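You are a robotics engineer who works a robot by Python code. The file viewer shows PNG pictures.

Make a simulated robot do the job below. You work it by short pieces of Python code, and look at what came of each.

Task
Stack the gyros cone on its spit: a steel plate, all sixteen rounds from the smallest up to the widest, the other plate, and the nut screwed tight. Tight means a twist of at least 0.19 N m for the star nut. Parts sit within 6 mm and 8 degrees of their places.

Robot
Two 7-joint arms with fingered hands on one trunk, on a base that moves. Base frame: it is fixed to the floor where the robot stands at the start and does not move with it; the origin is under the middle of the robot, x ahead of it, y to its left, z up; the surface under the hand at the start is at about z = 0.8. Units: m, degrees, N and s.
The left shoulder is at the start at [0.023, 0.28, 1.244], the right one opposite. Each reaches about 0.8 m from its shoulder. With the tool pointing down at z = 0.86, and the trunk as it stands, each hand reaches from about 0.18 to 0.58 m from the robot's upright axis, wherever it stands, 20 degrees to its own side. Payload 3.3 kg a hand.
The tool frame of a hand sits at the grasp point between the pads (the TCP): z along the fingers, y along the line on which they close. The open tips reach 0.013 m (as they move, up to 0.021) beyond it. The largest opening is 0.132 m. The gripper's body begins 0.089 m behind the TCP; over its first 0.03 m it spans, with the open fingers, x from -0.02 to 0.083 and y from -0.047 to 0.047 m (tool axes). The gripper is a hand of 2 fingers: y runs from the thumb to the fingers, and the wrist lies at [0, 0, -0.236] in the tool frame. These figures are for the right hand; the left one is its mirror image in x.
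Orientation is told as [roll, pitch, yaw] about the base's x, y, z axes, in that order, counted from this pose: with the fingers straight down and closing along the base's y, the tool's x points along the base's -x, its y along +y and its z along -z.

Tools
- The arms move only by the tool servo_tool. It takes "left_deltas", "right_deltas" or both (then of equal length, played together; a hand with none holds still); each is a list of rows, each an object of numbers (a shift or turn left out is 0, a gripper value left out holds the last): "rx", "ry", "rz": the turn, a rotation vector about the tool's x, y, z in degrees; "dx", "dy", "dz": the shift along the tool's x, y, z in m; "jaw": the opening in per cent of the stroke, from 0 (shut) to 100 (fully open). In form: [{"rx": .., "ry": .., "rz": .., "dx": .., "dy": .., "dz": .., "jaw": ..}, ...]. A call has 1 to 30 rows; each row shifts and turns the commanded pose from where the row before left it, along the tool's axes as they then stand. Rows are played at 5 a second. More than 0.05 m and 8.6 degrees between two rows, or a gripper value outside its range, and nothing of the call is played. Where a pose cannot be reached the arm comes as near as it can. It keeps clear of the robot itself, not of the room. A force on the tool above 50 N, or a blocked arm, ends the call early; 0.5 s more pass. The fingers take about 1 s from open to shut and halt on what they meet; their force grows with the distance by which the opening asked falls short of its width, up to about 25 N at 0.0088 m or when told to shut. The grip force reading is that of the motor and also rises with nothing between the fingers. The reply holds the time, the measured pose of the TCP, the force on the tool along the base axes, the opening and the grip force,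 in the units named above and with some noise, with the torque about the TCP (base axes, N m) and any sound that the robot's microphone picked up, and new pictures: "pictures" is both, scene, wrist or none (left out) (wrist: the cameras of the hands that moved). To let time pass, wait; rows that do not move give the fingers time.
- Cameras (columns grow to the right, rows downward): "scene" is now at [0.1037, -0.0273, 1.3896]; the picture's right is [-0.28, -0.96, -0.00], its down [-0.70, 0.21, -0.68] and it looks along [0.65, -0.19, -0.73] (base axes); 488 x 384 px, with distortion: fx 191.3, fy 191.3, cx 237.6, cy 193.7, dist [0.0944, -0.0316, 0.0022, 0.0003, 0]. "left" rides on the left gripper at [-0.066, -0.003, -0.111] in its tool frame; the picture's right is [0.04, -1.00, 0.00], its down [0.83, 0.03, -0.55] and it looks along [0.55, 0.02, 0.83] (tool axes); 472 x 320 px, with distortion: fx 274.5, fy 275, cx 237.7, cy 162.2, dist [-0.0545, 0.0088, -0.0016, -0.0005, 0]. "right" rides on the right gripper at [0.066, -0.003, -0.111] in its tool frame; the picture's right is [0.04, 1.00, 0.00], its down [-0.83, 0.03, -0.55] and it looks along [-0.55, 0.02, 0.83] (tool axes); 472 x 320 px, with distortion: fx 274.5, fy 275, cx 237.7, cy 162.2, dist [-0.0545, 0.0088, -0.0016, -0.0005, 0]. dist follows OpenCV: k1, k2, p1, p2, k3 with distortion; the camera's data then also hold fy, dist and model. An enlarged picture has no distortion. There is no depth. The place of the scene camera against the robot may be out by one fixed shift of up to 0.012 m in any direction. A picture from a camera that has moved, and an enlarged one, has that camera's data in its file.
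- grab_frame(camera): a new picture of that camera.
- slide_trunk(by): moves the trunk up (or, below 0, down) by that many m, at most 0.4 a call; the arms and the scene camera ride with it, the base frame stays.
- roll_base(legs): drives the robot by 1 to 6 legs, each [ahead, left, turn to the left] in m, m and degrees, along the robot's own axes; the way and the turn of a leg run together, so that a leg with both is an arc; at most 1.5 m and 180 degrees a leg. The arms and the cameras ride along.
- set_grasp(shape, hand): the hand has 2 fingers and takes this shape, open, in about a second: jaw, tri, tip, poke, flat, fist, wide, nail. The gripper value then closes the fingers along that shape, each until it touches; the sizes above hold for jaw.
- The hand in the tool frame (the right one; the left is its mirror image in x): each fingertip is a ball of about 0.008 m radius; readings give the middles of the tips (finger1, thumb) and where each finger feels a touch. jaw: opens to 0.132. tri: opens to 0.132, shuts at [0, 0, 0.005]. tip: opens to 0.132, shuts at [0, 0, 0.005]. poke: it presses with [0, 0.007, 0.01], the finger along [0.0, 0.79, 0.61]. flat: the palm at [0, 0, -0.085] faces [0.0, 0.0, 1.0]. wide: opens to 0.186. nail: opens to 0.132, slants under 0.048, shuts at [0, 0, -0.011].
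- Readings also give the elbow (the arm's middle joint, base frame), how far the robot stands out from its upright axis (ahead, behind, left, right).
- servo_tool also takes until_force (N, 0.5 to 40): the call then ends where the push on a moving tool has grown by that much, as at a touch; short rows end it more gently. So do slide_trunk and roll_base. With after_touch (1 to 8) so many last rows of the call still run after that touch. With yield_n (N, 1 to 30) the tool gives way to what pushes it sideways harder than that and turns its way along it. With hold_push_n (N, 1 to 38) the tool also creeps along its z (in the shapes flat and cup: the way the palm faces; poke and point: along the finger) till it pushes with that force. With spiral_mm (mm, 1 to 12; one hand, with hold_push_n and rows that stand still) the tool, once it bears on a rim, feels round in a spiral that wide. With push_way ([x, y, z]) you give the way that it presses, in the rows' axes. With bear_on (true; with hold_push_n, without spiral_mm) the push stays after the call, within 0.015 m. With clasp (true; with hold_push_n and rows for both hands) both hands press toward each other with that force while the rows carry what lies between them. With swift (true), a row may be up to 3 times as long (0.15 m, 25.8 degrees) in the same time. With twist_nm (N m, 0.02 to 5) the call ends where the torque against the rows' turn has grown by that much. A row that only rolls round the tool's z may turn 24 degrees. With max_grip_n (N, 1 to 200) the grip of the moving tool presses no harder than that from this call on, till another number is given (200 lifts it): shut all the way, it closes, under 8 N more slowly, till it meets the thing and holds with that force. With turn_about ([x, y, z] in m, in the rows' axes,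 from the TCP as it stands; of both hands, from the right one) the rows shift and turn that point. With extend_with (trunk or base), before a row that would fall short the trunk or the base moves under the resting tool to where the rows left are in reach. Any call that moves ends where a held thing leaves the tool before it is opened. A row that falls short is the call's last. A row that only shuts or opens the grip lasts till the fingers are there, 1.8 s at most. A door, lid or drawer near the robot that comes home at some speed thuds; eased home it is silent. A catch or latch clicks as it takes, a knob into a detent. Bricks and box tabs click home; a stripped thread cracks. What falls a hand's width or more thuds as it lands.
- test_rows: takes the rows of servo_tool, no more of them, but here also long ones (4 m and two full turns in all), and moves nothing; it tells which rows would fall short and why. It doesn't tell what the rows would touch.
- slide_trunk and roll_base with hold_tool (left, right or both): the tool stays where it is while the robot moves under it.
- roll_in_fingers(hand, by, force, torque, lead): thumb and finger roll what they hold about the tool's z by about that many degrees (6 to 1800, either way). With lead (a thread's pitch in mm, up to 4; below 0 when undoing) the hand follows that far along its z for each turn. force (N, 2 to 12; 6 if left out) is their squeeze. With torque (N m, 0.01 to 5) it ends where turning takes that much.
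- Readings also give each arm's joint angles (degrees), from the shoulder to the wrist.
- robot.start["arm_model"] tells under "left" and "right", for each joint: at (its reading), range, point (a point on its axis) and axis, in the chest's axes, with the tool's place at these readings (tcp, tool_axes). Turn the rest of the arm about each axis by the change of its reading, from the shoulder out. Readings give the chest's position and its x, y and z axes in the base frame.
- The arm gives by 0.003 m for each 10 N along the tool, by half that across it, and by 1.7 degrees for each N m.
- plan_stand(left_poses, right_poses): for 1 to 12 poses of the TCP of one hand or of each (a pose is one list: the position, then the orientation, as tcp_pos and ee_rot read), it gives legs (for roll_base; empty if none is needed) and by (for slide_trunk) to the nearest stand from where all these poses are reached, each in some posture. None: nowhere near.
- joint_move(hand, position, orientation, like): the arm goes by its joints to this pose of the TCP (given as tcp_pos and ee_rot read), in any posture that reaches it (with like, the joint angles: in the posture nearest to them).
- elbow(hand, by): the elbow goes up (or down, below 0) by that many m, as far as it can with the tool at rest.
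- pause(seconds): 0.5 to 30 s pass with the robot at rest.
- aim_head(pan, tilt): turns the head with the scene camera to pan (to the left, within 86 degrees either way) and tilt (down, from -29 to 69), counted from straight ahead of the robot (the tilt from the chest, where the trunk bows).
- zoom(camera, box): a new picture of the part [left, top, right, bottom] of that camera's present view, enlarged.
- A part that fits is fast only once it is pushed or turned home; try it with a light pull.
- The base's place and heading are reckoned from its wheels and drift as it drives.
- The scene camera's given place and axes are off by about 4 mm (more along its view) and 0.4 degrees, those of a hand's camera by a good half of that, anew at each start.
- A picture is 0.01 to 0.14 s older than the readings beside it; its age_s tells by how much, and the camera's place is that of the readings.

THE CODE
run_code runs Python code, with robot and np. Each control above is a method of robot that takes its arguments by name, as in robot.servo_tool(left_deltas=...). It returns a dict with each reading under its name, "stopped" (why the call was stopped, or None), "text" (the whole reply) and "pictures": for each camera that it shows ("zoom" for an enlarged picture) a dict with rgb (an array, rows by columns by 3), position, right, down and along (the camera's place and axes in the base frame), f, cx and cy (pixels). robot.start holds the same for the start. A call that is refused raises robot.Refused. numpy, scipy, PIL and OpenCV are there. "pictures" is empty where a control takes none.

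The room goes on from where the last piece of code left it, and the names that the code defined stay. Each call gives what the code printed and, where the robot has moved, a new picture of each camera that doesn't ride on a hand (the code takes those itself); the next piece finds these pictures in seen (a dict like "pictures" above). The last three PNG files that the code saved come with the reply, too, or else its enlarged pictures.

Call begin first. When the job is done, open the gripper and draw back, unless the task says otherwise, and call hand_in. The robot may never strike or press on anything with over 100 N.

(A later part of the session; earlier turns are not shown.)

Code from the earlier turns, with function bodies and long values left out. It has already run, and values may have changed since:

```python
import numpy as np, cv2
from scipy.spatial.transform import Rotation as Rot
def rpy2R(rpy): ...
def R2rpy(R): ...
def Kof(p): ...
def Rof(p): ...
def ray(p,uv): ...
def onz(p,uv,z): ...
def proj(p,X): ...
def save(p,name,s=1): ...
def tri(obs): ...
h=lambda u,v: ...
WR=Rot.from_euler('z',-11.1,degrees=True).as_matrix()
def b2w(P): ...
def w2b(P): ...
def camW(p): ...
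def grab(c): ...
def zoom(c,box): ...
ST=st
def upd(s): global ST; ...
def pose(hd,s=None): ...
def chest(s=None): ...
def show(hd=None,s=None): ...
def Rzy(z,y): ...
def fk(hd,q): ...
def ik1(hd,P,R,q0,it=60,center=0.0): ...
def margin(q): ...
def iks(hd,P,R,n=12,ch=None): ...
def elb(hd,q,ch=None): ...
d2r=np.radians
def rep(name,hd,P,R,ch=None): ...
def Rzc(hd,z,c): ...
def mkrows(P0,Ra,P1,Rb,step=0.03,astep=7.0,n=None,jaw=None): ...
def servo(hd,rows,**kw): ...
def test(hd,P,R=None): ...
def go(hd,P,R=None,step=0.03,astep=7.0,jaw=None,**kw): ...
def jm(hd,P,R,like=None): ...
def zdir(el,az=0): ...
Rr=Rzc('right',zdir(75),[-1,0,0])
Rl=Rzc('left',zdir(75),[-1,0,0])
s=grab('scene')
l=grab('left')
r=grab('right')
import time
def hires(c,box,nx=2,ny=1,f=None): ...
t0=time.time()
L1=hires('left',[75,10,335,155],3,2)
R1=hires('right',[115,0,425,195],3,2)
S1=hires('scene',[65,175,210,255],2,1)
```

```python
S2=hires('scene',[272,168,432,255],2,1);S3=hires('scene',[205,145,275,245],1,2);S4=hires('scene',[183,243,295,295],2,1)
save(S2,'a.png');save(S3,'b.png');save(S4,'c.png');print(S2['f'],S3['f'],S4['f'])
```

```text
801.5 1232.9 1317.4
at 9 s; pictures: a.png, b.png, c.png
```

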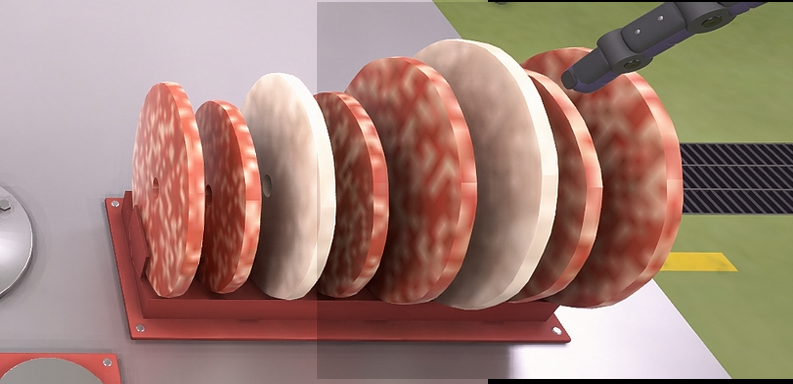

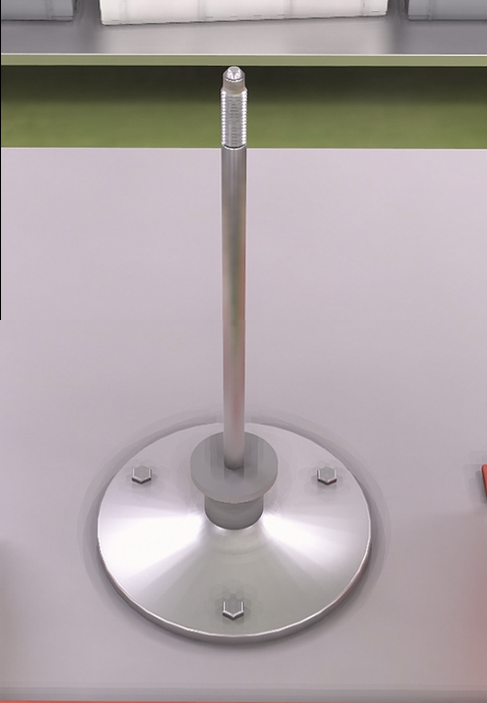

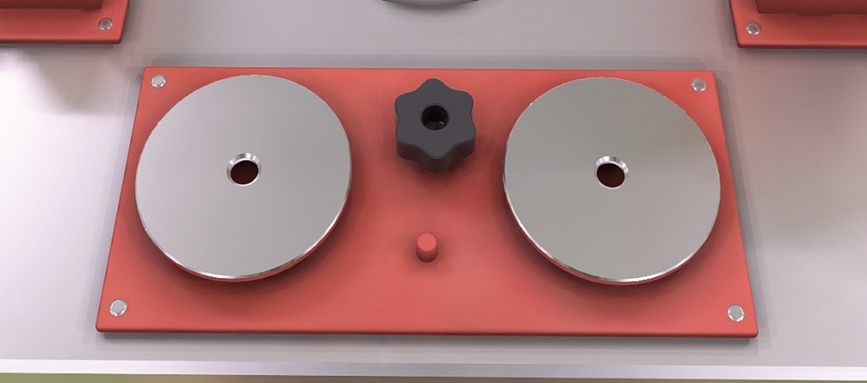

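```python
print(S1['position'],L1['position'],R1['position'])
for nm,o in dict(Lin=[(L1,(124,101)),(S1,(622,320))],Lout=[(L1,(1025,68)),(S1,(180,317))],Rin=[(R1,(893,105)),(S2,(140,328))],Rout=[(R1,(193,62)),(S2,(560,334))],trR=[(R1,(991,40)),(S4,(698,85))],trL=[(L1,(2,17)),(S4,(158,80))],bolt=[(L1,(20,397)),(S3,(141,472))],
  h2=[(L1,(313,350)),(S1,(556,194))],h3=[(L1,(432,328)),(S1,(501,205))],h4=[(L1,(542,332)),(S1,(444,196))],hr3=[(R1,(667,328)),(S2,(267,186))]).items(): print(nm,tri(o))
def fitdisc(obs):
    # tangent rays projected on x-z plane
    A=[];b=[]
    for p,uv,sg in obs:
        v=ray(p,uv)[0][[0,2]];v/=np.linalg.norm(v);n=np.array([-v[1],v[0]])*sg # n points from tangent to centre
        o=p['position'][[0,2]];A.append([n[0],n[1],-1]);b.append(n@o)
    x=np.linalg.lstsq(np.array(A),np.array(b),rcond=None)[0];return x,np.array(A)@x-b
Lw=[((165,205),(205,473)),((268,187),(310,505)),((405,199),(430,449)),((510,186),(532,481)),((628,153),(643,546)),((752,162),(760,508)),((885,138),(878,556)),((1010,146),(990,518))]
Ls=[((600,270),(608,137)),((543,272),(545,119)),((490,268),(495,145)),((428,270),(437,127)),((360,278),(372,92)),((305,273),(316,108)),((230,278),(255,82)),((178,274),(198,100))]
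Rw=[((915,140),(845,516)),((803,147),(752,482)),((716,120),(672,524)),((607,124),(578,488)),((512,94),(487,544)),((402,75),(384,570)),((290,91),(290,519)),((183,66),(181,546))]
Rs=[((168,298),(163,82)),((226,293),(213,100)),((292,299),(275,73)),((341,297),(330,92)),((410,304),(393,57)),((480,310),(462,40)),((528,303),(522,70)),((595,308),(572,47))]
for nm,Wc,Sc,w_,s_ in(('L',L1,S1,Lw,Ls),('R',R1,S2,Rw,Rs)):
    for i in range(8):
        x,res=fitdisc([(Wc,w_[i][0],1),(Wc,w_[i][1],-1),(Sc,s_[i][0],1),(Sc,s_[i][1],-1)])
        ys=[]
        for uv in w_[i]:
            v=ray(Wc,uv)[0];o=Wc['position'];t=((x[:2]-o[[0,2]])@v[[0,2]])/(v[[0,2]]@v[[0,2]]);ys.append((o+t*v)[1])
        print(nm,i,x,'D',round(2*x[2],4),res,np.round(ys,4))
```

```text
[0.1128 0.0016 1.3968] [0.3288 0.401  1.2411] [ 0.328  -0.4005  1.2411]
Lin (array([0.4989, 0.1674, 0.8113]), array([0.0014, 0.0014]))
Lout (array([0.5034, 0.5194, 0.8079]), array([0.0014, 0.0014]))
Rin (array([ 0.5006, -0.1688,  0.8041]), array([0.0024, 0.0024]))
Rout (array([ 0.4979, -0.5281,  0.8011]), array([0.0022, 0.0022]))
trR (array([ 0.4678, -0.1354,  0.8041]), array([0.0022, 0.0022]))
trL (array([0.4673, 0.1357, 0.8103]), array([0.0012, 0.0012]))
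bolt (array([0.631 , 0.0582, 0.8183]), array([0.002, 0.002]))
h2 (array([0.5818, 0.2279, 0.864 ]), array([0.0027, 0.0027]))
h3 (array([0.5813, 0.2758, 0.8515]), array([0.0023, 0.0023]))
h4 (array([0.5835, 0.3224, 0.8575]), array([0.004, 0.004]))
hr3 (array([ 0.5854, -0.2795,  0.8891]), array([0.0035, 0.0035]))
L 0 [0.5662 0.8749 0.0518] D 0.1036 [-0.0003 -0.0005  0.0003  0.0005] [0.1884 0.1865]
L 1 [0.5631 0.8881 0.0591] D 0.1183 [ 0.      0.0001 -0.     -0.0001] [0.2345 0.2339]
L 2 [0.565  0.8723 0.048 ] D 0.096 [-0.0002 -0.0004  0.0002  0.0004] [0.2798 0.2787]
L 3 [0.5669 0.8799 0.0558] D 0.1116 [-0.0001 -0.0002  0.0001  0.0002] [0.3215 0.3205]
L 4 [0.5661 0.897  0.0715] D 0.143 [ 0.0001  0.0001 -0.     -0.0001] [0.3678 0.3654]
L 5 [0.5649 0.8915 0.0635] D 0.127 [-0.0001 -0.0002  0.0001  0.0002] [0.4118 0.4112]
L 6 [0.5657 0.9029 0.0748] D 0.1496 [-0. -0.  0.  0.] [0.4578 0.4551]
L 7 [0.5667 0.8936 0.0673] D 0.1346 [ 0.0001  0.0003 -0.0001 -0.0003] [0.5036 0.4998]
R 0 [0.5631 0.9142 0.0873] D 0.1747 [-0.     -0.0002  0.      0.0002] [-0.1938 -0.199 ]
R 1 [0.5615 0.9079 0.0784] D 0.1568 [-0.0001 -0.0003  0.0001  0.0003] [-0.2399 -0.2428]
R 2 [0.5558 0.9271 0.0894] D 0.1789 [-0.     -0.0001  0.      0.0001] [-0.2873 -0.2879]
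R 3 [0.5558 0.9169 0.082 ] D 0.1639 [-0.0001 -0.0002  0.0001  0.0002] [-0.3308 -0.3304]
R 4 [0.5532 0.9364 0.0963] D 0.1926 [-0.     -0.0002  0.      0.0002] [-0.374  -0.3741]
R 5 [0.5563 0.9397 0.1051] D 0.2102 [-0.     -0.0002  0.      0.0002] [-0.4179 -0.4193]
R 6 [0.5566 0.9267 0.0928] D 0.1855 [ 0.0001  0.0009 -0.0001 -0.0009] [-0.4645 -0.464 ]
R 7 [0.5511 0.9419 0.1003] D 0.2007 [-0.0001 -0.001   0.0001  0.0011] [-0.5025 -0.5077]
at 9 s; pictures: none, as the robot has not moved
```

```python
print(test('right',[0.36,-0.08,1.13],Rzc('right',zdir(90),[-1,0,0])))
go('right',[0.36,-0.08,1.13],Rzc('right',zdir(90),[-1,0,0]));show('right')
R2=hires('right',[100,20,370,320],2,2)
save(R2,'a.png')
def jaw(hd,v,**kw): return servo(hd,[dict(jaw=float(v))],**kw)
jaw('right',12);show('right');print(ST['right_fingertips'])
s=grab('scene');save(s,'b.png',2)
```

```text
every row is in reach
right fingertips at the last pose, as now bent (base frame): [[0.368, -0.204, 1.126], [0.339, -0.35, 1.126]]
right P [ 0.3608 -0.0787  1.1307] z [ 0.004  0.003 -1.   ] y [0.005 1.    0.003] F [0.  0.  0.6] T [-0.    0.02  0.  ] w 0.1322 g 0.0 q [138, 3, -112, 93, -68, 45, 90]
right P [ 0.3609 -0.0786  1.1308] z [ 0.004  0.003 -1.   ] y [0.007 1.    0.003] F [ 0.  -0.7  0. ] T [-0.01  0.01 -0.01] w 0.0164 g 0.1 q [138, 3, -112, 92, -68, 45, 90]
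[[0.0003, 0.0143, 0.0054], [-0.0002, -0.0161, 0.0039]]
at 15 s; pictures: scene, a.png, b.png
```

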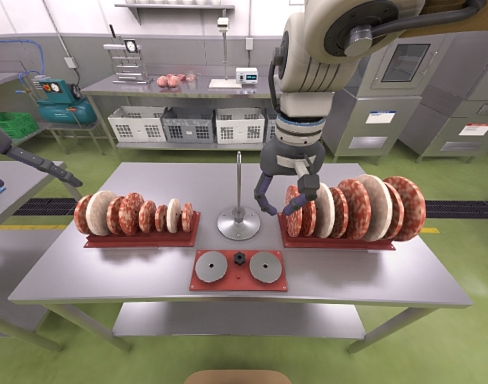

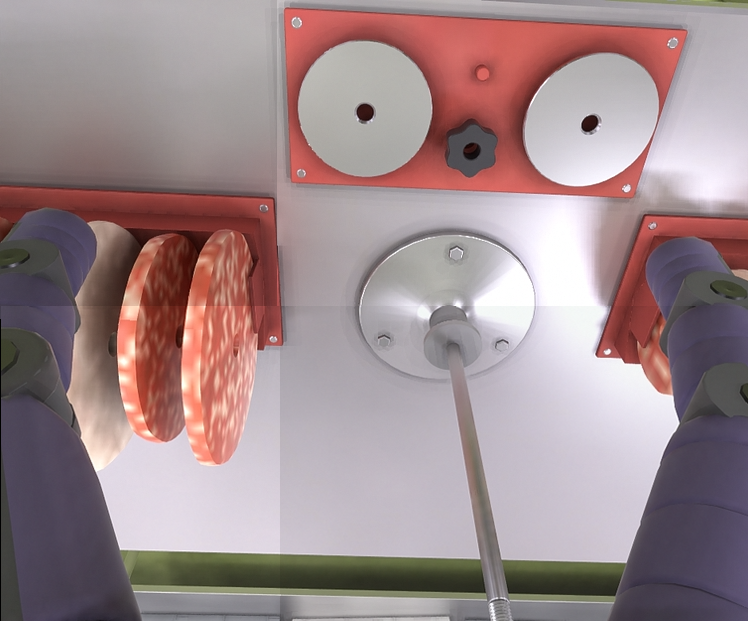

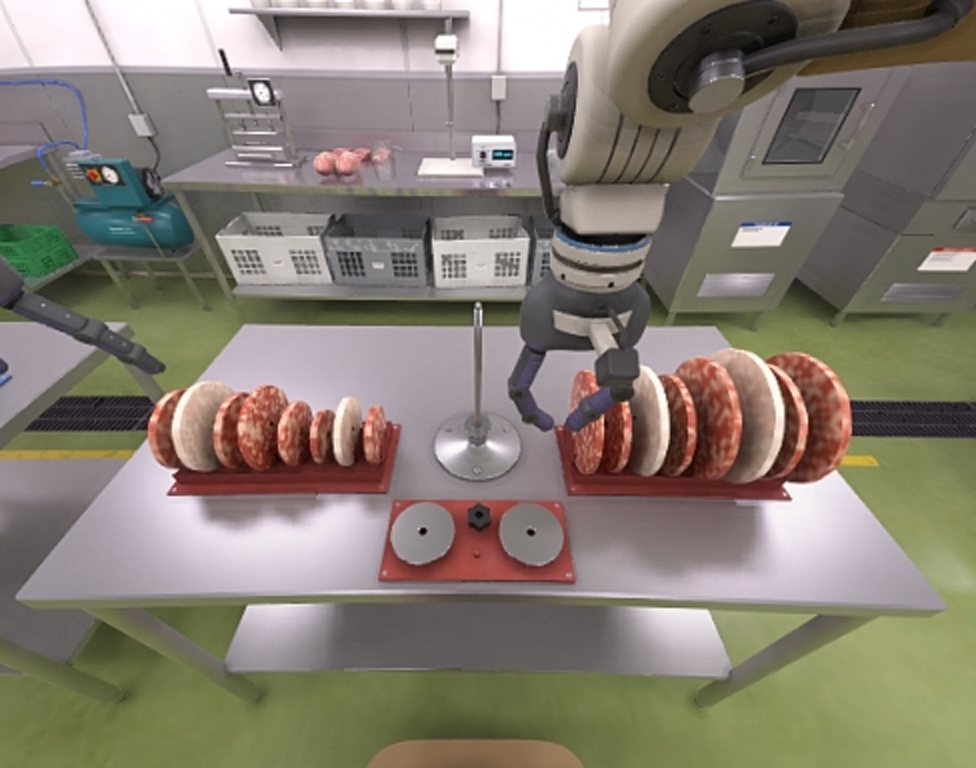

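```python
def planeview(p,O,ex,ey,w,h_,k=4000,grid=0.01):
    # resample picture p on plane O+a*ex+b*ey, a in w=(a0,a1), b in h_
    a=np.arange(w[0],w[1],1/k);b=np.arange(h_[0],h_[1],1/k);A,B=np.meshgrid(a,b)
    X=O+A[...,None]*np.array(ex)+B[...,None]*np.array(ey)
    c=(X.reshape(-1,3)-p['position'])@Rof(p);x=c[:,0]/c[:,2];y=c[:,1]/c[:,2]
    if 'dist' in p:
        d=p['dist'];r2=x*x+y*y;f_=1+d[0]*r2+d[1]*r2*r2;x,y=x*f_+2*d[2]*x*y+d[3]*(r2+2*x*x),y*f_+d[2]*(r2+2*y*y)+2*d[3]*x*y
    u=(p['f']*x+p['cx']).reshape(A.shape).astype(np.float32);v=(p.get('fy',p['f'])*y+p['cy']).reshape(A.shape).astype(np.float32)
    im=cv2.remap(p['rgb'],u,v,cv2.INTER_CUBIC)
    if grid:
        ov=im.copy()
        for g in np.arange(np.ceil(w[0]/grid),w[1]/grid):
            x_=int(round((g*grid-w[0])*k));cv2.line(ov,(x_,0),(x_,im.shape[0]),(0,255,255) if g%5 else(255,255,0),1)
        for g in np.arange(np.ceil(h_[0]/grid),h_[1]/grid):
            y_=int(round((g*grid-h_[0])*k));cv2.line(ov,(0,y_),(im.shape[1],y_),(0,255,255) if g%5 else(255,255,0),1)
        im=cv2.addWeighted(im,0.7,ov,0.3,0)
    return im
go('right',[0.40,-0.05,1.2],Rzc('right',zdir(50),[-1,0,0]) if False else Rzc('right',zdir(90),[-1,0,0]))
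def fingerview():
    P,R=pose('right');s=grab('scene');uv=proj(s,[P-0.04*R[:,2]])[0]
    z=zoom('scene',[uv[0]-50,uv[1]-40,uv[0]+50,uv[1]+40])
    return planeview(z,P,-R[:,1],R[:,2],(-0.08,0.08),(-0.11,0.03),k=3000)
ims=[fingerview()];print(ST['right_fingertips'])
jaw('right',25);ims.append(fingerview());print(ST['right_fingertips'])
for sh in('tip','nail'):
    upd(robot.set_grasp(shape=sh,hand='right'));jaw('right',12);ims.append(fingerview());print(sh,ST['right_fingertips'],ST['right_gripper_width'])
save(np.vstack([np.hstack(ims[:2]),np.hstack(ims[2:])]),'a.png')
```

```text
[[-0.0001, 0.0163, 0.0053], [0.0005, -0.017, 0.0036]]
[[0.0001, 0.0243, 0.0045], [-0.0003, -0.0253, 0.0033]]
tip [[-0.0002, 0.0125, 0.0039], [0.0, -0.0157, 0.004]] 0.0151
nail [[0.0001, 0.0143, -0.0114], [0.0001, -0.0174, -0.0119]] 0.0171
at 24 s; pictures: scene, a.png
```

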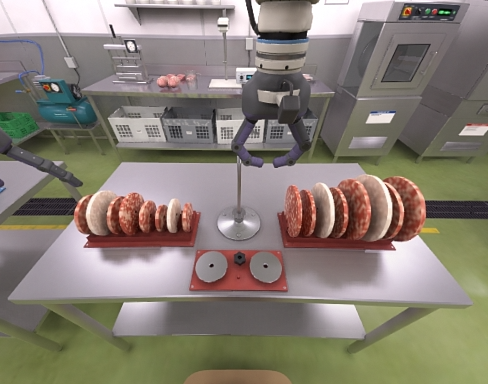

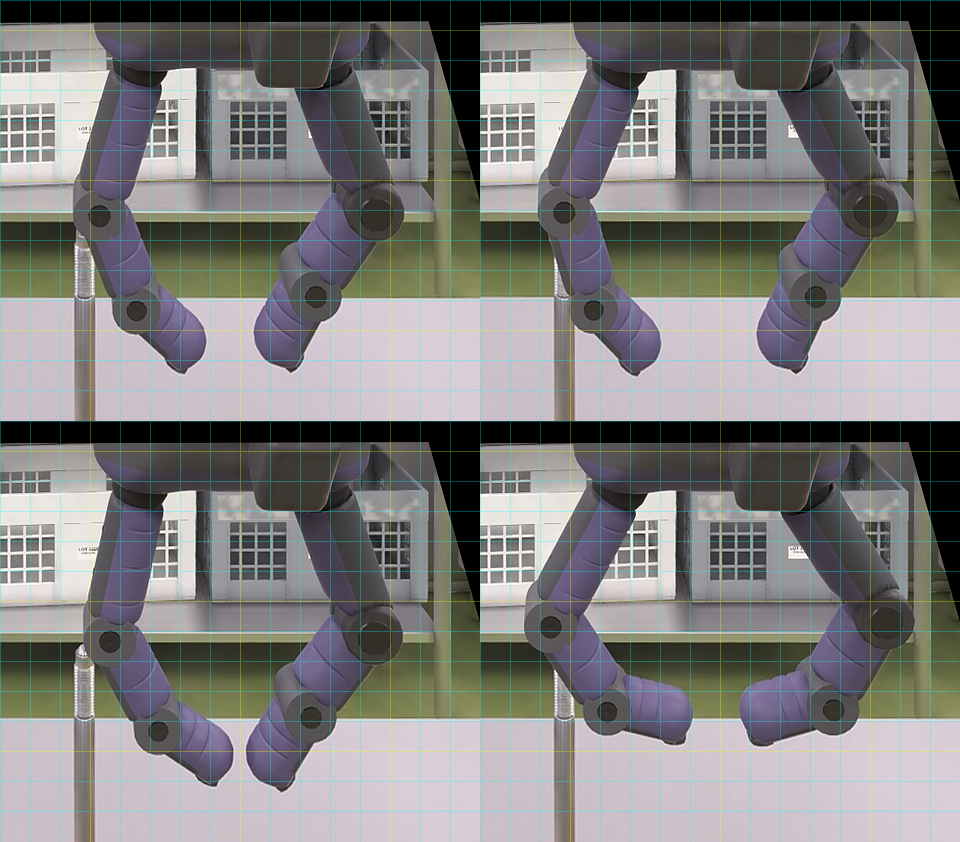

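```python
go('right',[0.40,-0.05,1.17]);upd(robot.aim_head(pan=-8,tilt=30))
def fingerview(tag=''):
    P,R=pose('right');s=grab('scene');uv=proj(s,[P-0.04*R[:,2]])[0]
    z=zoom('scene',[uv[0]-68,uv[1]-50,uv[0]+68,uv[1]+50])
    im=planeview(z,P,-R[:,1],R[:,2],(-0.115,0.115),(-0.10,0.03),k=2000)
    cv2.putText(im,tag,(170,60),0,0.6,(255,0,0),2);return im
ims=[]
for sh,vs in(('wide',(100,88,75,50,20)),('jaw',(100,80)),('flat',(100,50,10)),('poke',(100,)),('tri',(20,))):
    upd(robot.set_grasp(shape=sh,hand='right'))
    for v in vs:
        try: jaw('right',v)
        except Exception as e: print(e)
        ims.append(fingerview(f'{sh} {v}'));print(sh,v,ST['right_fingertips'],ST['right_gripper_width'])
save(np.vstack([np.hstack(ims[i:i+2]) for i in(0,2,4)]),'a.png');save(np.vstack([np.hstack(ims[i:i+2]) for i in(6,8,10)]),'b.png')
```

```text
wide 100 [[-0.0002, 0.101, -0.0117], [-0.0009, -0.1018, -0.0147]] 0.1845
wide 88 [[-0.0001, 0.0898, -0.0048], [-0.0003, -0.0905, -0.0056]] 0.1642
wide 75 [[-0.0002, 0.0782, 0.0026], [-0.0002, -0.079, 0.0023]] 0.1365
wide 50 [[-0.0003, 0.0522, 0.0048], [0.0005, -0.0543, 0.0052]] 0.0902
wide 20 [[-0.0003, 0.0246, 0.0044], [-0.0001, -0.0265, 0.0049]] 0.0335
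jaw 100 [[-0.0004, 0.0745, 0.0068], [0.0001, -0.0742, 0.005]] 0.1319
jaw 80 [[0.0002, 0.059, 0.005], [-0.0003, -0.0604, 0.005]] 0.1032
flat 100 [[0.0, 0.0331, 0.0164], [-0.0004, 0.022, 0.0022]] 0.0
flat 50 [[0.0, 0.0331, 0.0164], [-0.0004, 0.022, 0.0022]] 0.0
flat 10 [[0.0, 0.0331, 0.0164], [-0.0004, 0.022, 0.0022]] 0.0
poke 100 [[0.0011, 0.01, -0.0332], [-0.0005, 0.0002, 0.005]] 0.0
tri 20 [[0.0001, 0.0182, 0.0032], [0.0002, -0.0206, 0.0044]] 0.0244
at 52 s; pictures: scene, a.png, b.png
```

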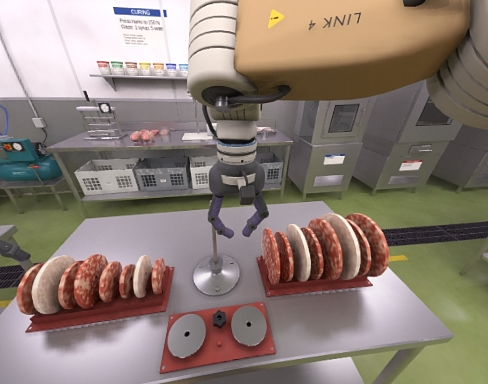

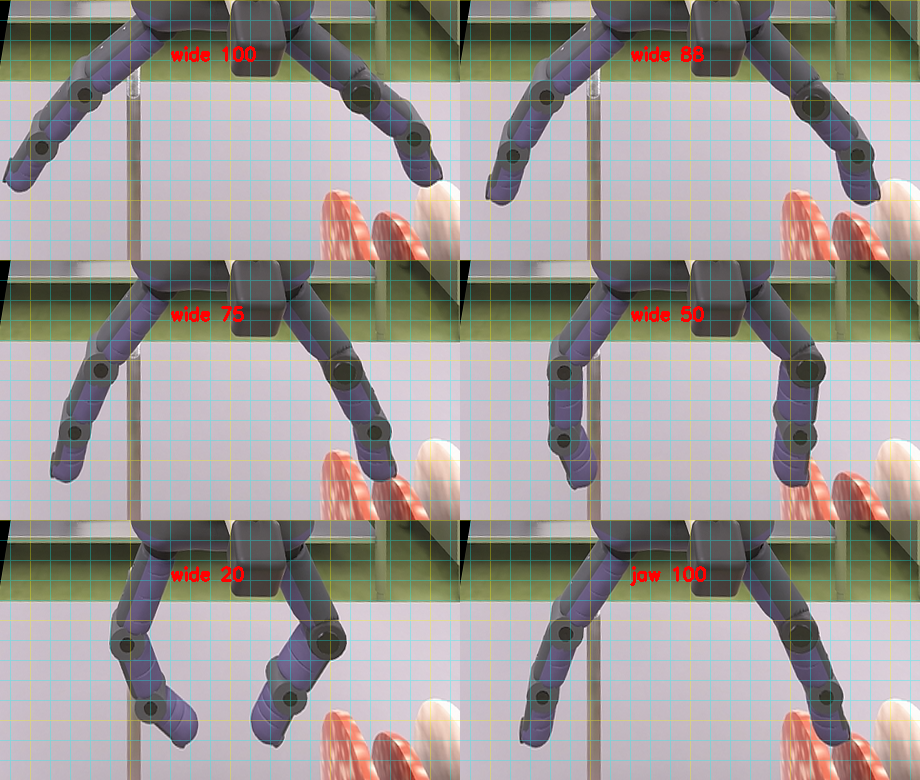

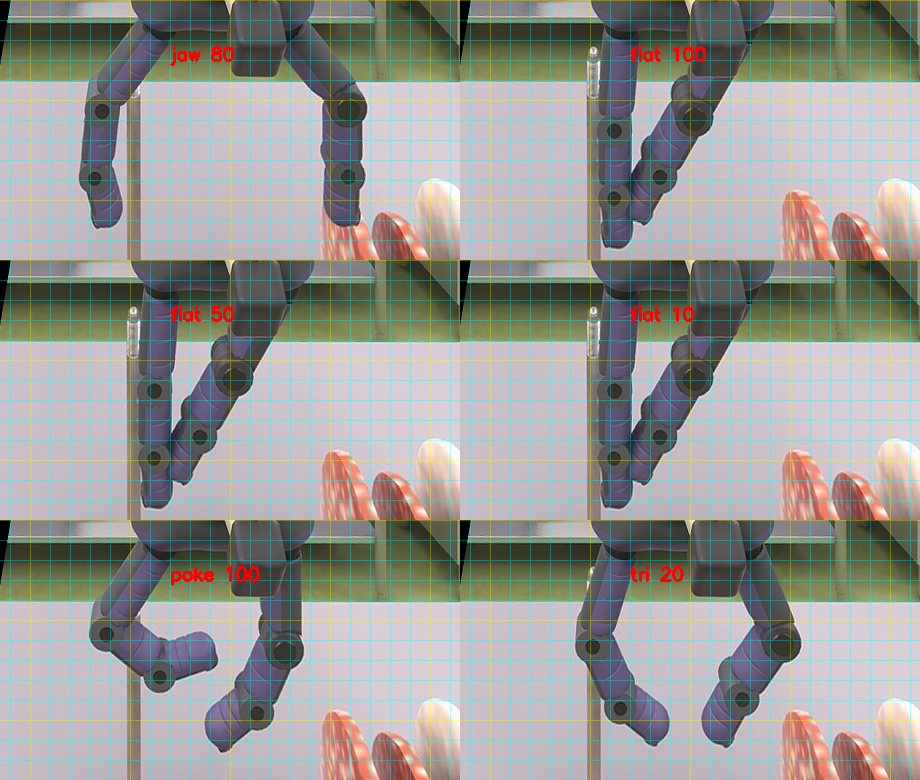

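```python
upd(robot.set_grasp(shape='jaw',hand='right'))
c0,M0=chest()
def best(hd,P,R,ch,n=6):
    o=iks(hd,np.array(P),R,n=n,ch=ch)
    return (int(margin(o[0])),o[0].round().astype(int).tolist()) if o else None
for dz in(0,-0.1):
    ch=(c0+[0.06,0,dz],M0);print('dz',dz)
    for y in(0.19,0.5):
      for z in(0.87,1.1):
        for el in(75,90):
          for cs in(-1,1):
            print(' pick',y,z,el,cs,best('left',[0.57,y,z],Rzc('left',zdir(el),[0,cs,0]),ch))
    for az in(-20,-35,-50):
      for z in(0.87,1.2):
        print(' thr',az,z,best('left',[0.611,0,z],Rzc('left',zdir(0,az),[0,0,1]),ch))
```

```text
dz 0
 pick 0.19 0.87 75 -1 (10, [81, 17, -91, 69, -73, -19, 140])
 pick 0.19 0.87 75 1 (13, [37, -8, 4, 75, -55, -101, -126])
 pick 0.19 0.87 90 -1 (11, [88, -4, -119, 29, -73, 23, 127])
 pick 0.19 0.87 90 1 (15, [90, -3, -124, 34, -69, 26, -48])
 pick 0.19 1.1 75 -1 (7, [123, 13, -113, 75, -76, 20, 151])
 pick 0.19 1.1 75 1 (13, [126, 12, -119, 77, -71, 24, -26])
 pick 0.19 1.1 90 -1 None
 pick 0.19 1.1 90 1 (0, [122, -8, -147, 42, -71, 64, -45])
 pick 0.5 0.87 75 -1 (22, [46, 13, 17, 59, 50, -92, -72])
 pick 0.5 0.87 75 1 (19, [81, 49, -91, 52, -64, -1, -87])
 pick 0.5 0.87 90 -1 (23, [63, 17, 9, 26, 34, -89, -54])
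 pick 0.5 0.87 90 1 (17, [66, 17, 11, 20, 38, -85, 122])
 pick 0.5 1.1 75 -1 (4, [120, 10, 112, 52, 79, 26, -152])
 pick 0.5 1.1 75 1 (15, [125, 10, 122, 58, 68, 34, 20])
 pick 0.5 1.1 90 -1 (5, [96, 19, -17, 7, 51, -110, -70])
 pick 0.5 1.1 90 1 None
 thr -20 0.87 (13, [18, -9, -43, 52, 24, 15, 102])
 thr -20 1.2 (25, [118, 5, -122, 109, -28, -71, -116])
 thr -35 0.87 (21, [20, -1, -36, 56, 0, 18, 100])
 thr -35 1.2 (24, [37, 2, -29, 110, -17, -47, 121])
 thr -50 0.87 (26, [31, 4, -39, 43, -17, 29, 104])
 thr -50 1.2 (26, [42, 3, -14, 101, -48, -30, 134])
dz -0.1
 pick 0.19 0.87 75 -1 None
 pick 0.19 0.87 75 1 None
 pick 0.19 0.87 90 -1 (6, [103, 0, -121, 43, -77, 31, 133])
 pick 0.19 0.87 90 1 (12, [105, 0, -127, 48, -71, 35, -41])
 pick 0.19 1.1 75 -1 None
 pick 0.19 1.1 75 1 (0, [140, -23, 141, 61, 75, 45, 60])
 pick 0.19 1.1 90 -1 None
 pick 0.19 1.1 90 1 None
 pick 0.5 0.87 75 -1 (5, [99, 5, 100, 56, 78, -1, -152])
 pick 0.5 0.87 75 1 (16, [105, 7, 115, 62, 68, 11, 19])
 pick 0.5 0.87 90 -1 None
 pick 0.5 0.87 90 1 (13, [79, 18, -3, 15, 59, -97, 104])
 pick 0.5 1.1 75 -1 (0, [110, 18, -26, 2, 76, -115, -95])
 pick 0.5 1.1 75 1 (0, [111, 32, 22, 2, -76, -115, -135])
 pick 0.5 1.1 90 -1 None
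 pick 0.5 1.1 90 1 None
 thr -20 0.87 (22, [20, -1, -52, 81, 30, -10, 100])
 thr -20 1.2 (34, [118, 12, -98, 107, -48, -61, -119])
 thr -35 0.87 (25, [17, 2, -33, 83, -4, -6, 101])
 thr -35 1.2 (23, [120, 24, -112, 110, -6, -44, -148])
 thr -50 0.87 (24, [23, 2, -17, 73, -35, 1, 99])
 thr -50 1.2 (22, [59, 1, -10, 98, -61, -37, 150])
at 53 s; pictures: scene
```

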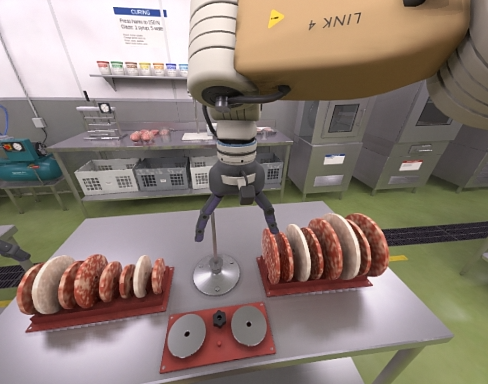

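```python
st=upd(robot.roll_base(legs=[[0.06,0,0]]));print(st['stopped'],st['robot x, y, heading'],st['stands out']);print(chest());show()
upd(robot.aim_head(pan=0,tilt=45))
```

```text
None [0.0715, -0.138, -11.0] [0.447, 0.282, 0.559, 0.339]
(array([0.0683, 0.0027, 1.2438]), array([[ 0.9998, -0.0005,  0.0188],
       [ 0.0005,  1.    ,  0.0019],
       [-0.0188, -0.0019,  0.9998]]))
left P [0.4795 0.4002 1.1487] z [ 0.257 -0.    -0.966] y [-0. -1.  0.] F [ 0.  -0.1  0.1] T [ 0.01 -0.04  0.01] w 0.1321 g 0.0 q [150, 47, -133, 100, -77, 26, 45]
right P [ 0.4608 -0.0506  1.1684] z [-0.007 -0.002 -1.   ] y [ 0.002  1.    -0.002] F [-0.5 -0.6 -0.2] T [-0.04 -0.01  0.  ] w 0.132 g 0.0 q [140, -12, -124, 67, -71, 62, 74]
at 56 s; pictures: scene
```

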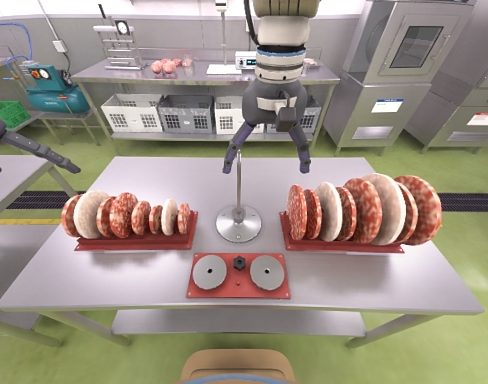

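```python
def testpath(hd,ps,verbose=True):
    P0,Ra=pose(hd);rows=[]
    for P,R in ps:
        P=np.array(P,float);rows+=mkrows(P0,Ra,P,R,n=1);P0,Ra=P,R
    t=robot.test_rows(**{hd+'_deltas':rows})['text']
    t='\n'.join(x for x in t.split('\n') if 'fingertips at' not in x)
    if verbose: print(t)
    return t
def pickR(hd,el=75): return Rzc(hd,zdir(el),[0,-1 if hd=='left' else 1,0])
def thrR(hd,az=40,el=0): return Rzc(hd,zdir(el,-az if hd=='left' else az),[0,0,1])
for y in(0.19,0.28,0.5):
    print(y);testpath('left',[([0.53,y,1.05],pickR('left')),([0.57,y,0.87],pickR('left')),([0.55,y,1.02],pickR('left')),([0.55,0.2,1.2],thrR('left')),([0.611,0,1.2],thrR('left')),([0.611,0,0.87],thrR('left'))])
for y in(-0.19,-0.28,-0.5):
    print(y);testpath('right',[([0.46,-0.2,1.15],pose('right')[1]),([0.53,y,1.12],pickR('right')),([0.56,y,0.95],pickR('right')),([0.53,y,1.15],pickR('right')),([0.55,-0.2,1.2],thrR('right')),([0.58,-0.02,1.2],thrR('right')),([0.58,-0.02,0.98],thrR('right'))])
```

```text
0.19
every row is in reach
0.28
every row is in reach
0.5
every row is in reach
-0.19
every row is in reach
-0.28
every row is in reach
-0.5
every row is in reach
at 56 s; pictures: scene
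```

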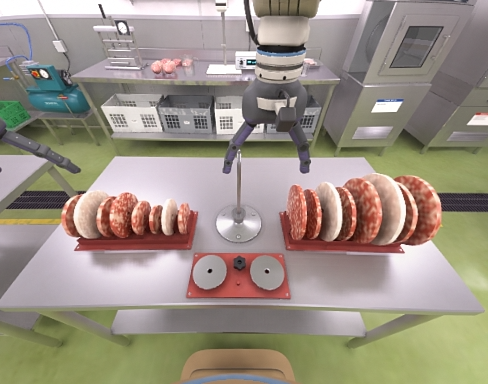

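```python
V=[]
def snap(c):
    p=grab(c);p['cam']=c;p['tcp']=pose(c) if c!='scene' else None;V.append(p);return p
def settle(t=0.5): return upd(robot.pause(seconds=t))
def sheet(ps,name,cols=2):
    ims=[p['rgb'] if isinstance(p,dict) else p for p in ps]
    H=max(i.shape[0] for i in ims);W=max(i.shape[1] for i in ims)
    ims=[np.pad(i,((0,H-i.shape[0]),(0,W-i.shape[1]),(0,0))) for i in ims]
    while len(ims)%cols: ims.append(ims[0]*0)
    save(np.vstack([np.hstack(ims[i:i+cols]) for i in range(0,len(ims),cols)]),name)
snap('right')
for P,R in [([0.42,-0.05,1.02],Rzc('right',zdir(80),[-1,0,0])),([0.45,-0.2,1.13],Rzc('right',zdir(75),[-1,0.8,0])),([0.47,-0.25,1.13],pickR('right')),([0.45,-0.2,1.13],Rzc('right',zdir(45,30),[0,0.3,1])),([0.47,-0.12,1.1],thrR('right',40,15)),([0.40,-0.1,0.98],thrR('right',45,25))]:
    go('right',P,R);settle();snap('right');show('right')
sheet(V,'a.png')
```

```text
OFF right 0.0044 0.3
right P [ 0.4231 -0.0521  1.0176] z [ 0.172 -0.003 -0.985] y [-0.001  1.    -0.003] F [-0.1  0.7  0.2] T [ 0.03 -0.01 -0.03] w 0.132 g 0.0 q [123, -1, -110, 105, -65, 16, 106]
OFF right 0.0045 0.2
right P [ 0.4462 -0.2     1.1321] z [ 0.258  0.005 -0.966] y [0.616 0.77  0.169] F [ 0.6 -0.7  0.6] T [-0.02 -0.    0.01] w 0.132 g 0.1 q [141, 27, -112, 117, -71, 25, 128]
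right P [ 0.4706 -0.2493  1.1296] z [ 0.259 -0.002 -0.966] y [0.966 0.    0.259] F [ 0.4  0.3 -0.9] T [0.   0.05 0.02] w 0.132 g 0.1 q [140, 32, -118, 112, -72, 24, 166]
OFF right 0.046 46.5
right P [ 0.4678 -0.2427  1.129 ] z [ 0.305  0.08  -0.949] y [ 0.948 -0.123  0.294] F [-0.5 -0.6  0.6] T [ 0.01  0.01 -0.03] w 0.132 g 0.0 q [129, 40, -98, 116, -83, 17, 173]
OFF right 0.1258 74.6
right P [ 0.4688 -0.2425  1.1285] z [ 0.302  0.091 -0.949] y [ 0.949 -0.124  0.29 ] F [0.6 0.4 0.7] T [-0.02  0.04  0.01] w 0.132 g 0.0 q [128, 41, -98, 116, -83, 17, 173]
OFF right 0.2167 65.1
right P [ 0.4691 -0.2419  1.1283] z [ 0.302  0.091 -0.949] y [ 0.949 -0.124  0.29 ] F [-0.1  0.2  0.3] T [-0.05  0.01  0.03] w 0.132 g 0.0 q [128, 40, -98, 115, -83, 17, 173]
at 67 s; pictures: scene, a.png
```

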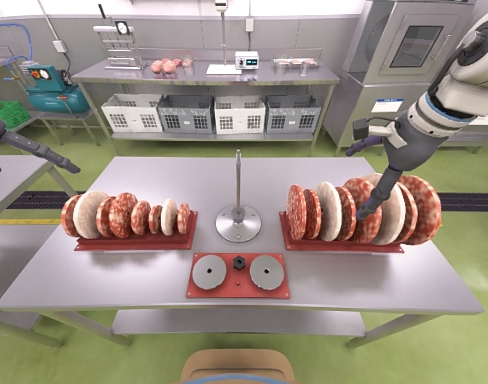

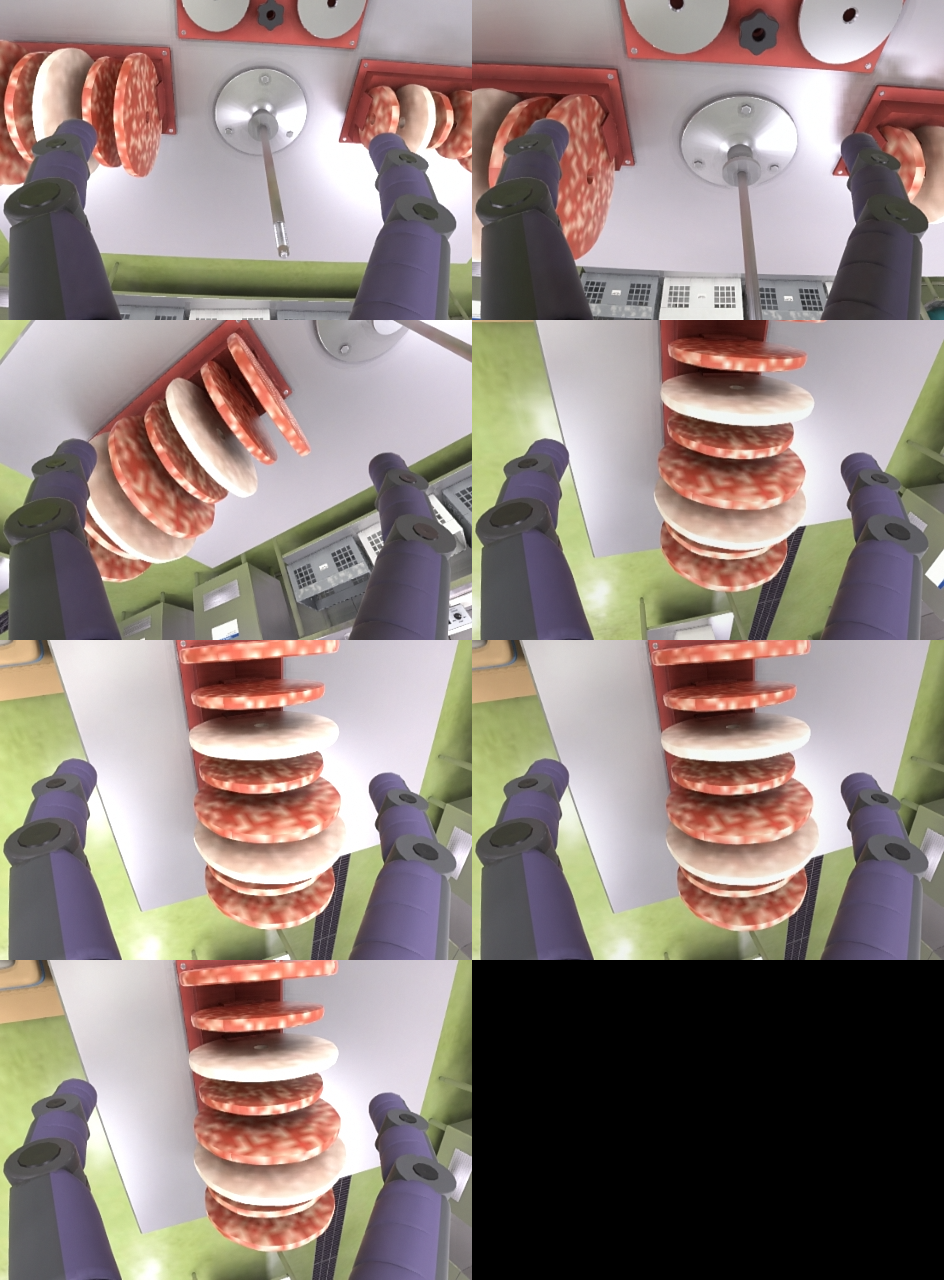

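```python
del V[5:]
go('right',[0.46,-0.25,1.15],Rzc('right',zdir(75),[-0.3,1,0]))
for i in range(8):
    s_=settle(1.0);print(s_['time'],pose('right')[0],s_['right_ee_rot'],pose('left')[0],chest()[0],s_['robot x, y, heading'],s_['right_joint angles'][:4])
print(s_['text'])
```

```text
OFF right 0.004 0.5
69.5 [ 0.4569 -0.2496  1.1516] [14.7, -4.4, -85.8] [0.4794 0.3999 1.1502] [0.0648 0.0022 1.2446] [0.0712, -0.1379, -11.0] [142.9, 33.4, -113.9, 112.9]
70.5 [ 0.4569 -0.2497  1.1517] [14.7, -4.4, -85.8] [0.4794 0.3999 1.1501] [0.0648 0.0022 1.2446] [0.0712, -0.1379, -11.0] [142.9, 33.5, -113.9, 112.9]
71.5 [ 0.4569 -0.2497  1.1516] [14.7, -4.4, -85.8] [0.4794 0.3999 1.1502] [0.0648 0.0022 1.2446] [0.0712, -0.1379, -11.0] [142.9, 33.4, -113.9, 112.9]
72.5 [ 0.4569 -0.2497  1.1517] [14.7, -4.4, -85.8] [0.4794 0.3999 1.1502] [0.0648 0.0022 1.2446] [0.0712, -0.1379, -11.0] [142.9, 33.4, -113.9, 112.9]
73.5 [ 0.4569 -0.2497  1.1517] [14.7, -4.4, -85.8] [0.4794 0.3999 1.1501] [0.0648 0.0022 1.2446] [0.0712, -0.1379, -11.0] [142.9, 33.4, -113.9, 112.9]
74.5 [ 0.4569 -0.2496  1.1517] [14.7, -4.4, -85.8] [0.4794 0.3999 1.1502] [0.0648 0.0022 1.2446] [0.0712, -0.1379, -11.0] [142.9, 33.4, -113.9, 112.9]
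75.5 [ 0.4569 -0.2497  1.1516] [14.7, -4.4, -85.8] [0.4794 0.3999 1.1501] [0.0648 0.0022 1.2446] [0.0712, -0.1379, -11.0] [142.9, 33.4, -113.9, 112.9]
76.5 [ 0.4569 -0.2497  1.1516] [14.7, -4.4, -85.8] [0.4794 0.3999 1.1502] [0.0648 0.0022 1.2446] [0.0712, -0.1379, -11.0] [142.9, 33.4, -113.9, 112.9]
time: 76.5
left_tcp_pos: [0.5634, 0.1721, 1.1502]
left_ee_rot: [0.0, 15.0, 168.9]
left_ft_force: [0.1, -0.4, 0.1]
left_mean force: [0.21, 0.49, -0.3]
left_ft_torque: [0.0, 0.03, 0.0]
left_gripper_width: 0.1321
left_grip_force: 0.0
left_shape: jaw
left_fingertips: [[0.0002, 0.0737, 0.0051], [0.0001, -0.0739, 0.0049]]
left_joint angles: [150.3, 47.5, -132.9, 100.4, -77.4, 26.4, 44.9]
left_elbow: [0.3109, 0.3055, 1.4171]
right_tcp_pos: [0.4163, -0.461, 1.1516]
right_ee_rot: [14.7, -4.4, -85.8]
right_ft_force: [0.4, 0.2, -0.3]
right_mean force: [0.31, -0.21, 0.17]
right_ft_torque: [-0.03, 0.01, -0.02]
right_gripper_width: 0.132
right_grip_force: 0.0
right_shape: jaw
right_fingertips: [[-0.0008, 0.073, 0.0061], [0.0008, -0.0753, 0.0058]]
right_joint angles: [142.9, 33.4, -113.9, 112.9, -76.1, 26.7, 150.4]
right_elbow: [0.184, -0.5856, 1.4393]
trunk travel left (down, up): [-0.525, 0.236]
robot x, y, heading: [0.0712, -0.1379, -11.0]
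stands out: [0.481, 0.282, 0.558, 0.487]
chest position: [0.08, -0.1383, 1.2446]
chest axes: [[0.9813, -0.1919, -0.0178], [0.1919, 0.9814, -0.0006], [0.0176, -0.0028, 0.9998]]
head pan, tilt: [0.0, 45.0]
at 76 s; pictures: scene
```

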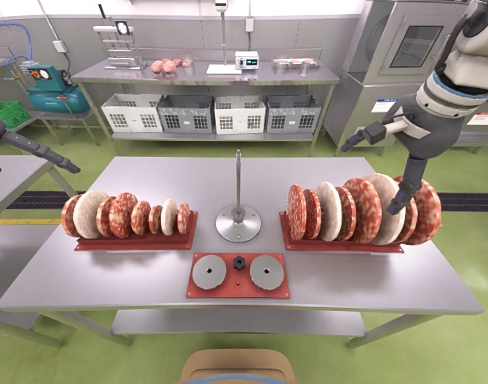

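```python
class Stop(Exception): pass
def play(hd,rows,check=True,**kw):
    if check:
        mv=[{k:v for k,v in r.items()} for r in rows]
        t=robot.test_rows(**{hd+'_deltas':mv})['text']
        if 'every row is in reach' not in t: raise Stop(t)
    return servo(hd,rows,**kw)
def go(hd,P,R=None,step=0.03,astep=7.0,jaw=None,fix=0,tol=0.0008,soft=False,**kw):
    P0,Ra=pose(hd);R=Ra if R is None else R;P=np.array(P,float)
    rows=mkrows(P0,Ra,P,R,step,astep,jaw=jaw)
    for i in range(0,len(rows),30):
        s=play(hd,rows[i:i+30],check=(len(rows)>2),**kw)
        if s['stopped']:
            if soft: return s
            show(hd);raise Stop(s['stopped'])
    for k in range(fix):
        P1,R1=pose(hd)
        if np.linalg.norm(P1-P)<tol and np.degrees(Rot.from_matrix(R1.T@R).magnitude())<0.5: break
        s=servo(hd,mkrows(P1,R1,P,R,0.01,3))
    P1,R1=pose(hd);e=np.linalg.norm(P1-P);a=np.degrees(Rot.from_matrix(R1.T@R).magnitude())
    if (e>0.012 or a>4) and not soft: show(hd);raise Stop(f'OFF {hd} {e:.4f} {a:.1f}')
    return s
def jpath(hd,q0,q1,n=8):
    c,M=chest()
    for t in np.linspace(0,1,n):
        p,r,pts,_=fk(hd,np.array(q0)*(1-t)+np.array(q1)*t);print(round(t,2),(M@p+c).round(3),(M@r)[:,2].round(2),'wrist',(M@pts[5]+c).round(2),'elb',(M@pts[3]+c).round(2))
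Pq=np.array([0.47,-0.15,1.15]);Rq=thrR('right',40,15)
o=iks('right',Pq,Rq,n=12);print([q.round().tolist() for q in o])
print(test('right',Pq,Rq));print(test('right',[0.5,-0.2,1.2],thrR('right',40,0)))
```

```text
[]
right hand would fall short: row 6, 7, 8, 9, 10, 11, 12 (row 6: joint 5, 7 at its end (1 is at the shoulder); short by 0.008 m and 7.0 degrees; the last pose is in reach with the trunk moved by 0.05 m; with extend_with the robot looks for a place from which the rows are in reach)
right fingertips at the last pose, as now bent (base frame): [[0.49, -0.427, 1.148], [0.417, -0.298, 1.149]]
every row is in reach
right fingertips at the last pose, as now bent (base frame): [[0.51, -0.482, 1.2], [0.437, -0.353, 1.2]]
at 76 s; pictures: scene
```

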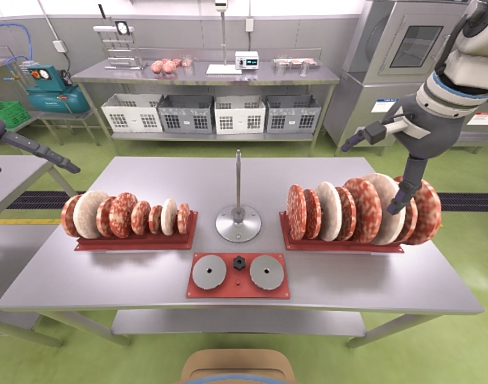

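```python
go('right',[0.5,-0.2,1.2],thrR('right',40,0));settle();snap('right');show('right')
for P,R in [([0.56,-0.05,1.22],thrR('right',40,5)),([0.54,-0.07,1.21],thrR('right',40,25)),([0.47,-0.11,1.0],thrR('right',45,15))]:
    try:
        if P[2]<1.1: go('right',[0.48,-0.12,1.2],thrR('right',45,5))
        go('right',P,R);settle();snap('right');show('right')
    except Stop as e: print(e)
sheet(V[5:],'a.png')
```

```text
right P [ 0.5006 -0.1986  1.1999] z [ 0.764  0.645 -0.002] y [ 0.645 -0.764 -0.001] F [ 0.5  0.3 -0.2] T [0.05 0.04 0.01] w 0.132 g 0.1 q [22, 27, 22, 139, -72, -16, 170]
right P [ 0.5613 -0.0524  1.2236] z [ 0.763  0.641 -0.082] y [ 0.643 -0.766 -0.001] F [-0.3 -0.1  0.5] T [-0.04 -0.01  0.  ] w 0.132 g 0.1 q [45, 11, -12, 124, -67, -47, 167]
right hand would fall short: row 1, 2, 3 (row 1: joint 5, 7 at its end (1 is at the shoulder); short by 0.006 m and 4.0 degrees; another posture of the arm reaches the last pose; with extend_with the robot looks for a place from which the rows are in reach)
right fingertips at the last pose, as now bent (base frame): [[0.572, -0.362, 1.205], [0.5, -0.232, 1.206]]
right hand would fall short: row 2, 3, 4 (row 2: joint 5, 7 at its end (1 is at the shoulder); short by 0.019 m and 1.0 degrees; another posture of the arm reaches the last pose; with extend_with the robot looks for a place from which the rows are in reach)
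right fingertips at the last pose, as now bent (base frame): [[0.509, -0.396, 1.197], [0.426, -0.272, 1.198]]
at 83 s; pictures: scene, a.png
```

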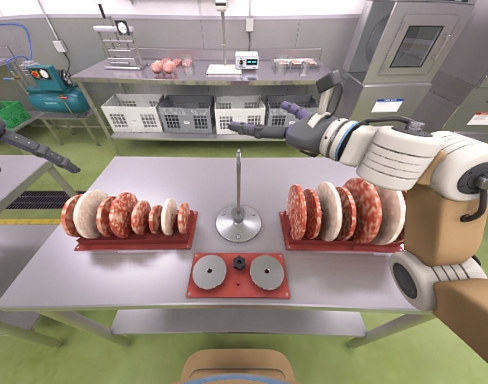

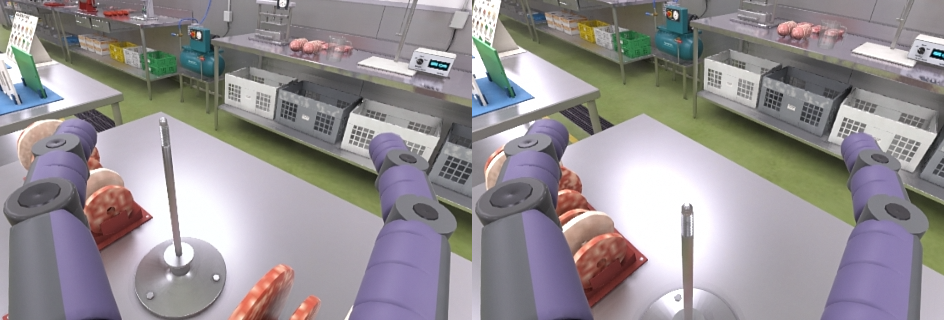

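```python
def manifold(hd,P,R,q0,ch=None,stepd=8,N=60):
    c,M=ch or chest();Pc=M.T@(np.array(P)-c);Rc=M.T@R
    q0,e=ik1(hd,Pc,Rc,q0)
    if e>1e-3: return []
    out={0:q0}
    for sg in(1,-1):
        q=q0.copy();prev=None
        for k in range(1,N):
            p,r,pts,axs=fk(hd,q);J=np.r_[np.cross(axs,p-pts).T,0.3*axs.T];n=np.linalg.svd(J)[2][-1]
            n=n*sg if prev is None else n*np.sign(n@prev)
            prev=n;q2=q+stepd*n
            if margin(q2)<0.5: break
            q,e=ik1(hd,Pc,Rc,q2,it=8)
            if e>1e-3: break
            out[sg*k]=q
    return [out[k] for k in sorted(out)]
P,R=pose('right')
for q in manifold('right',P,R,ST['right_joint angles'],stepd=12): print(q.round().astype(int),elb('right',q)[3].round(3),int(margin(q)))
```

```text
[ 43  -2   1 122 -81 -50 161] [ 0.298 -0.266  1.046] 3
[ 43   4  -5 123 -74 -49 163] [ 0.299 -0.296  1.048] 8
[ 45  11 -11 123 -66 -47 165] [ 0.301 -0.325  1.055] 6
[ 47  17 -18 124 -59 -45 168] [ 0.303 -0.353  1.067] 4
[ 49  23 -25 124 -52 -44 170] [ 0.304 -0.378  1.082] 1
at 83 s; pictures: none, as the robot has not moved
```

```python
c0,M0=chest()
def bestq(hd,P,R,dz=0,seeds=([25,5,-30,80,-10,-10,110],[40,5,-10,110,-50,-50,140],[35,0,0,80,-30,-80,60],[45,15,15,60,40,-85,-50],[80,20,-90,70,-70,-20,140])):
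    ch=(c0+[0,0,dz],M0);b=None
    for s_ in seeds:
        q,e=ik1(hd,M0.T@(np.array(P)-ch[0]),M0.T@R,s_,center=0.3,it=50)
        if e<1e-3 and(b is None or margin(q)>margin(b)): b=q
    return b
fq=lambda q: 'None' if q is None else f'{int(margin(q))} {q.round().astype(int).tolist()}'
for az in(25,40,55):
  for el in(0,25):
    print('az',az,'el',el)
    for z in(0.87,0.95,1.03,1.1,1.18): print('   ',z,fq(bestq('right',[0.611,0,z],thrR('right',az,el))))
```

```text
az 25 el 0
    0.87 20 [21, -3, -49, 55, 23, 13, 110]
    0.95 28 [23, 5, -55, 79, 26, -7, 110]
    1.03 31 [28, 9, -57, 94, 27, -23, 109]
    1.1 32 [34, 10, -57, 104, 27, -37, 108]
    1.18 30 [42, 7, -52, 110, 22, -51, 109]
az 25 el 25
    0.87 25 [24, 2, -48, 78, 11, -32, 110]
    0.95 25 [27, 3, -45, 92, 8, -48, 109]
    1.03 22 [31, 0, -39, 101, 2, -62, 109]
    1.1 16 [36, -6, -31, 105, -6, -74, 110]
    1.18 7 [45, -15, -27, 105, 7, -86, 92]
az 40 el 0
    0.87 26 [25, 4, -43, 54, -1, 21, 108]
    0.95 33 [23, 10, -43, 78, -1, 2, 112]
    1.03 35 [26, 12, -39, 93, -6, -13, 116]
    1.1 33 [29, 11, -33, 102, -14, -26, 120]
    1.18 27 [36, 4, -23, 107, -28, -38, 126]
az 40 el 25
    0.87 28 [26, 6, -36, 75, -17, -24, 111]
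    0.95 27 [27, 4, -27, 89, -27, -39, 116]
    1.03 21 [33, -2, -18, 96, -44, -52, 125]
    1.1 16 [43, -7, -9, 98, -66, -61, 141]
    1.18 0 [62, -1, -16, 94, -84, -56, 172]
az 55 el 0
    0.87 27 [38, 4, -44, 34, -21, 37, 106]
    0.95 34 [31, 12, -35, 65, -26, 16, 111]
    1.03 35 [32, 13, -29, 82, -32, 1, 118]
    1.1 34 [35, 11, -22, 90, -39, -9, 125]
    1.18 30 [43, 8, -15, 95, -50, -19, 135]
az 55 el 25
    0.87 31 [36, 9, -34, 62, -36, -10, 111]
    0.95 31 [37, 9, -26, 76, -47, -23, 121]
    1.03 24 [44, 8, -22, 84, -59, -30, 134]
    1.1 16 [55, 10, -24, 87, -67, -31, 149]
    1.18 7 [69, 12, -29, 86, -73, -26, 164]
at 83 s; pictures: none, as the robot has not moved
```

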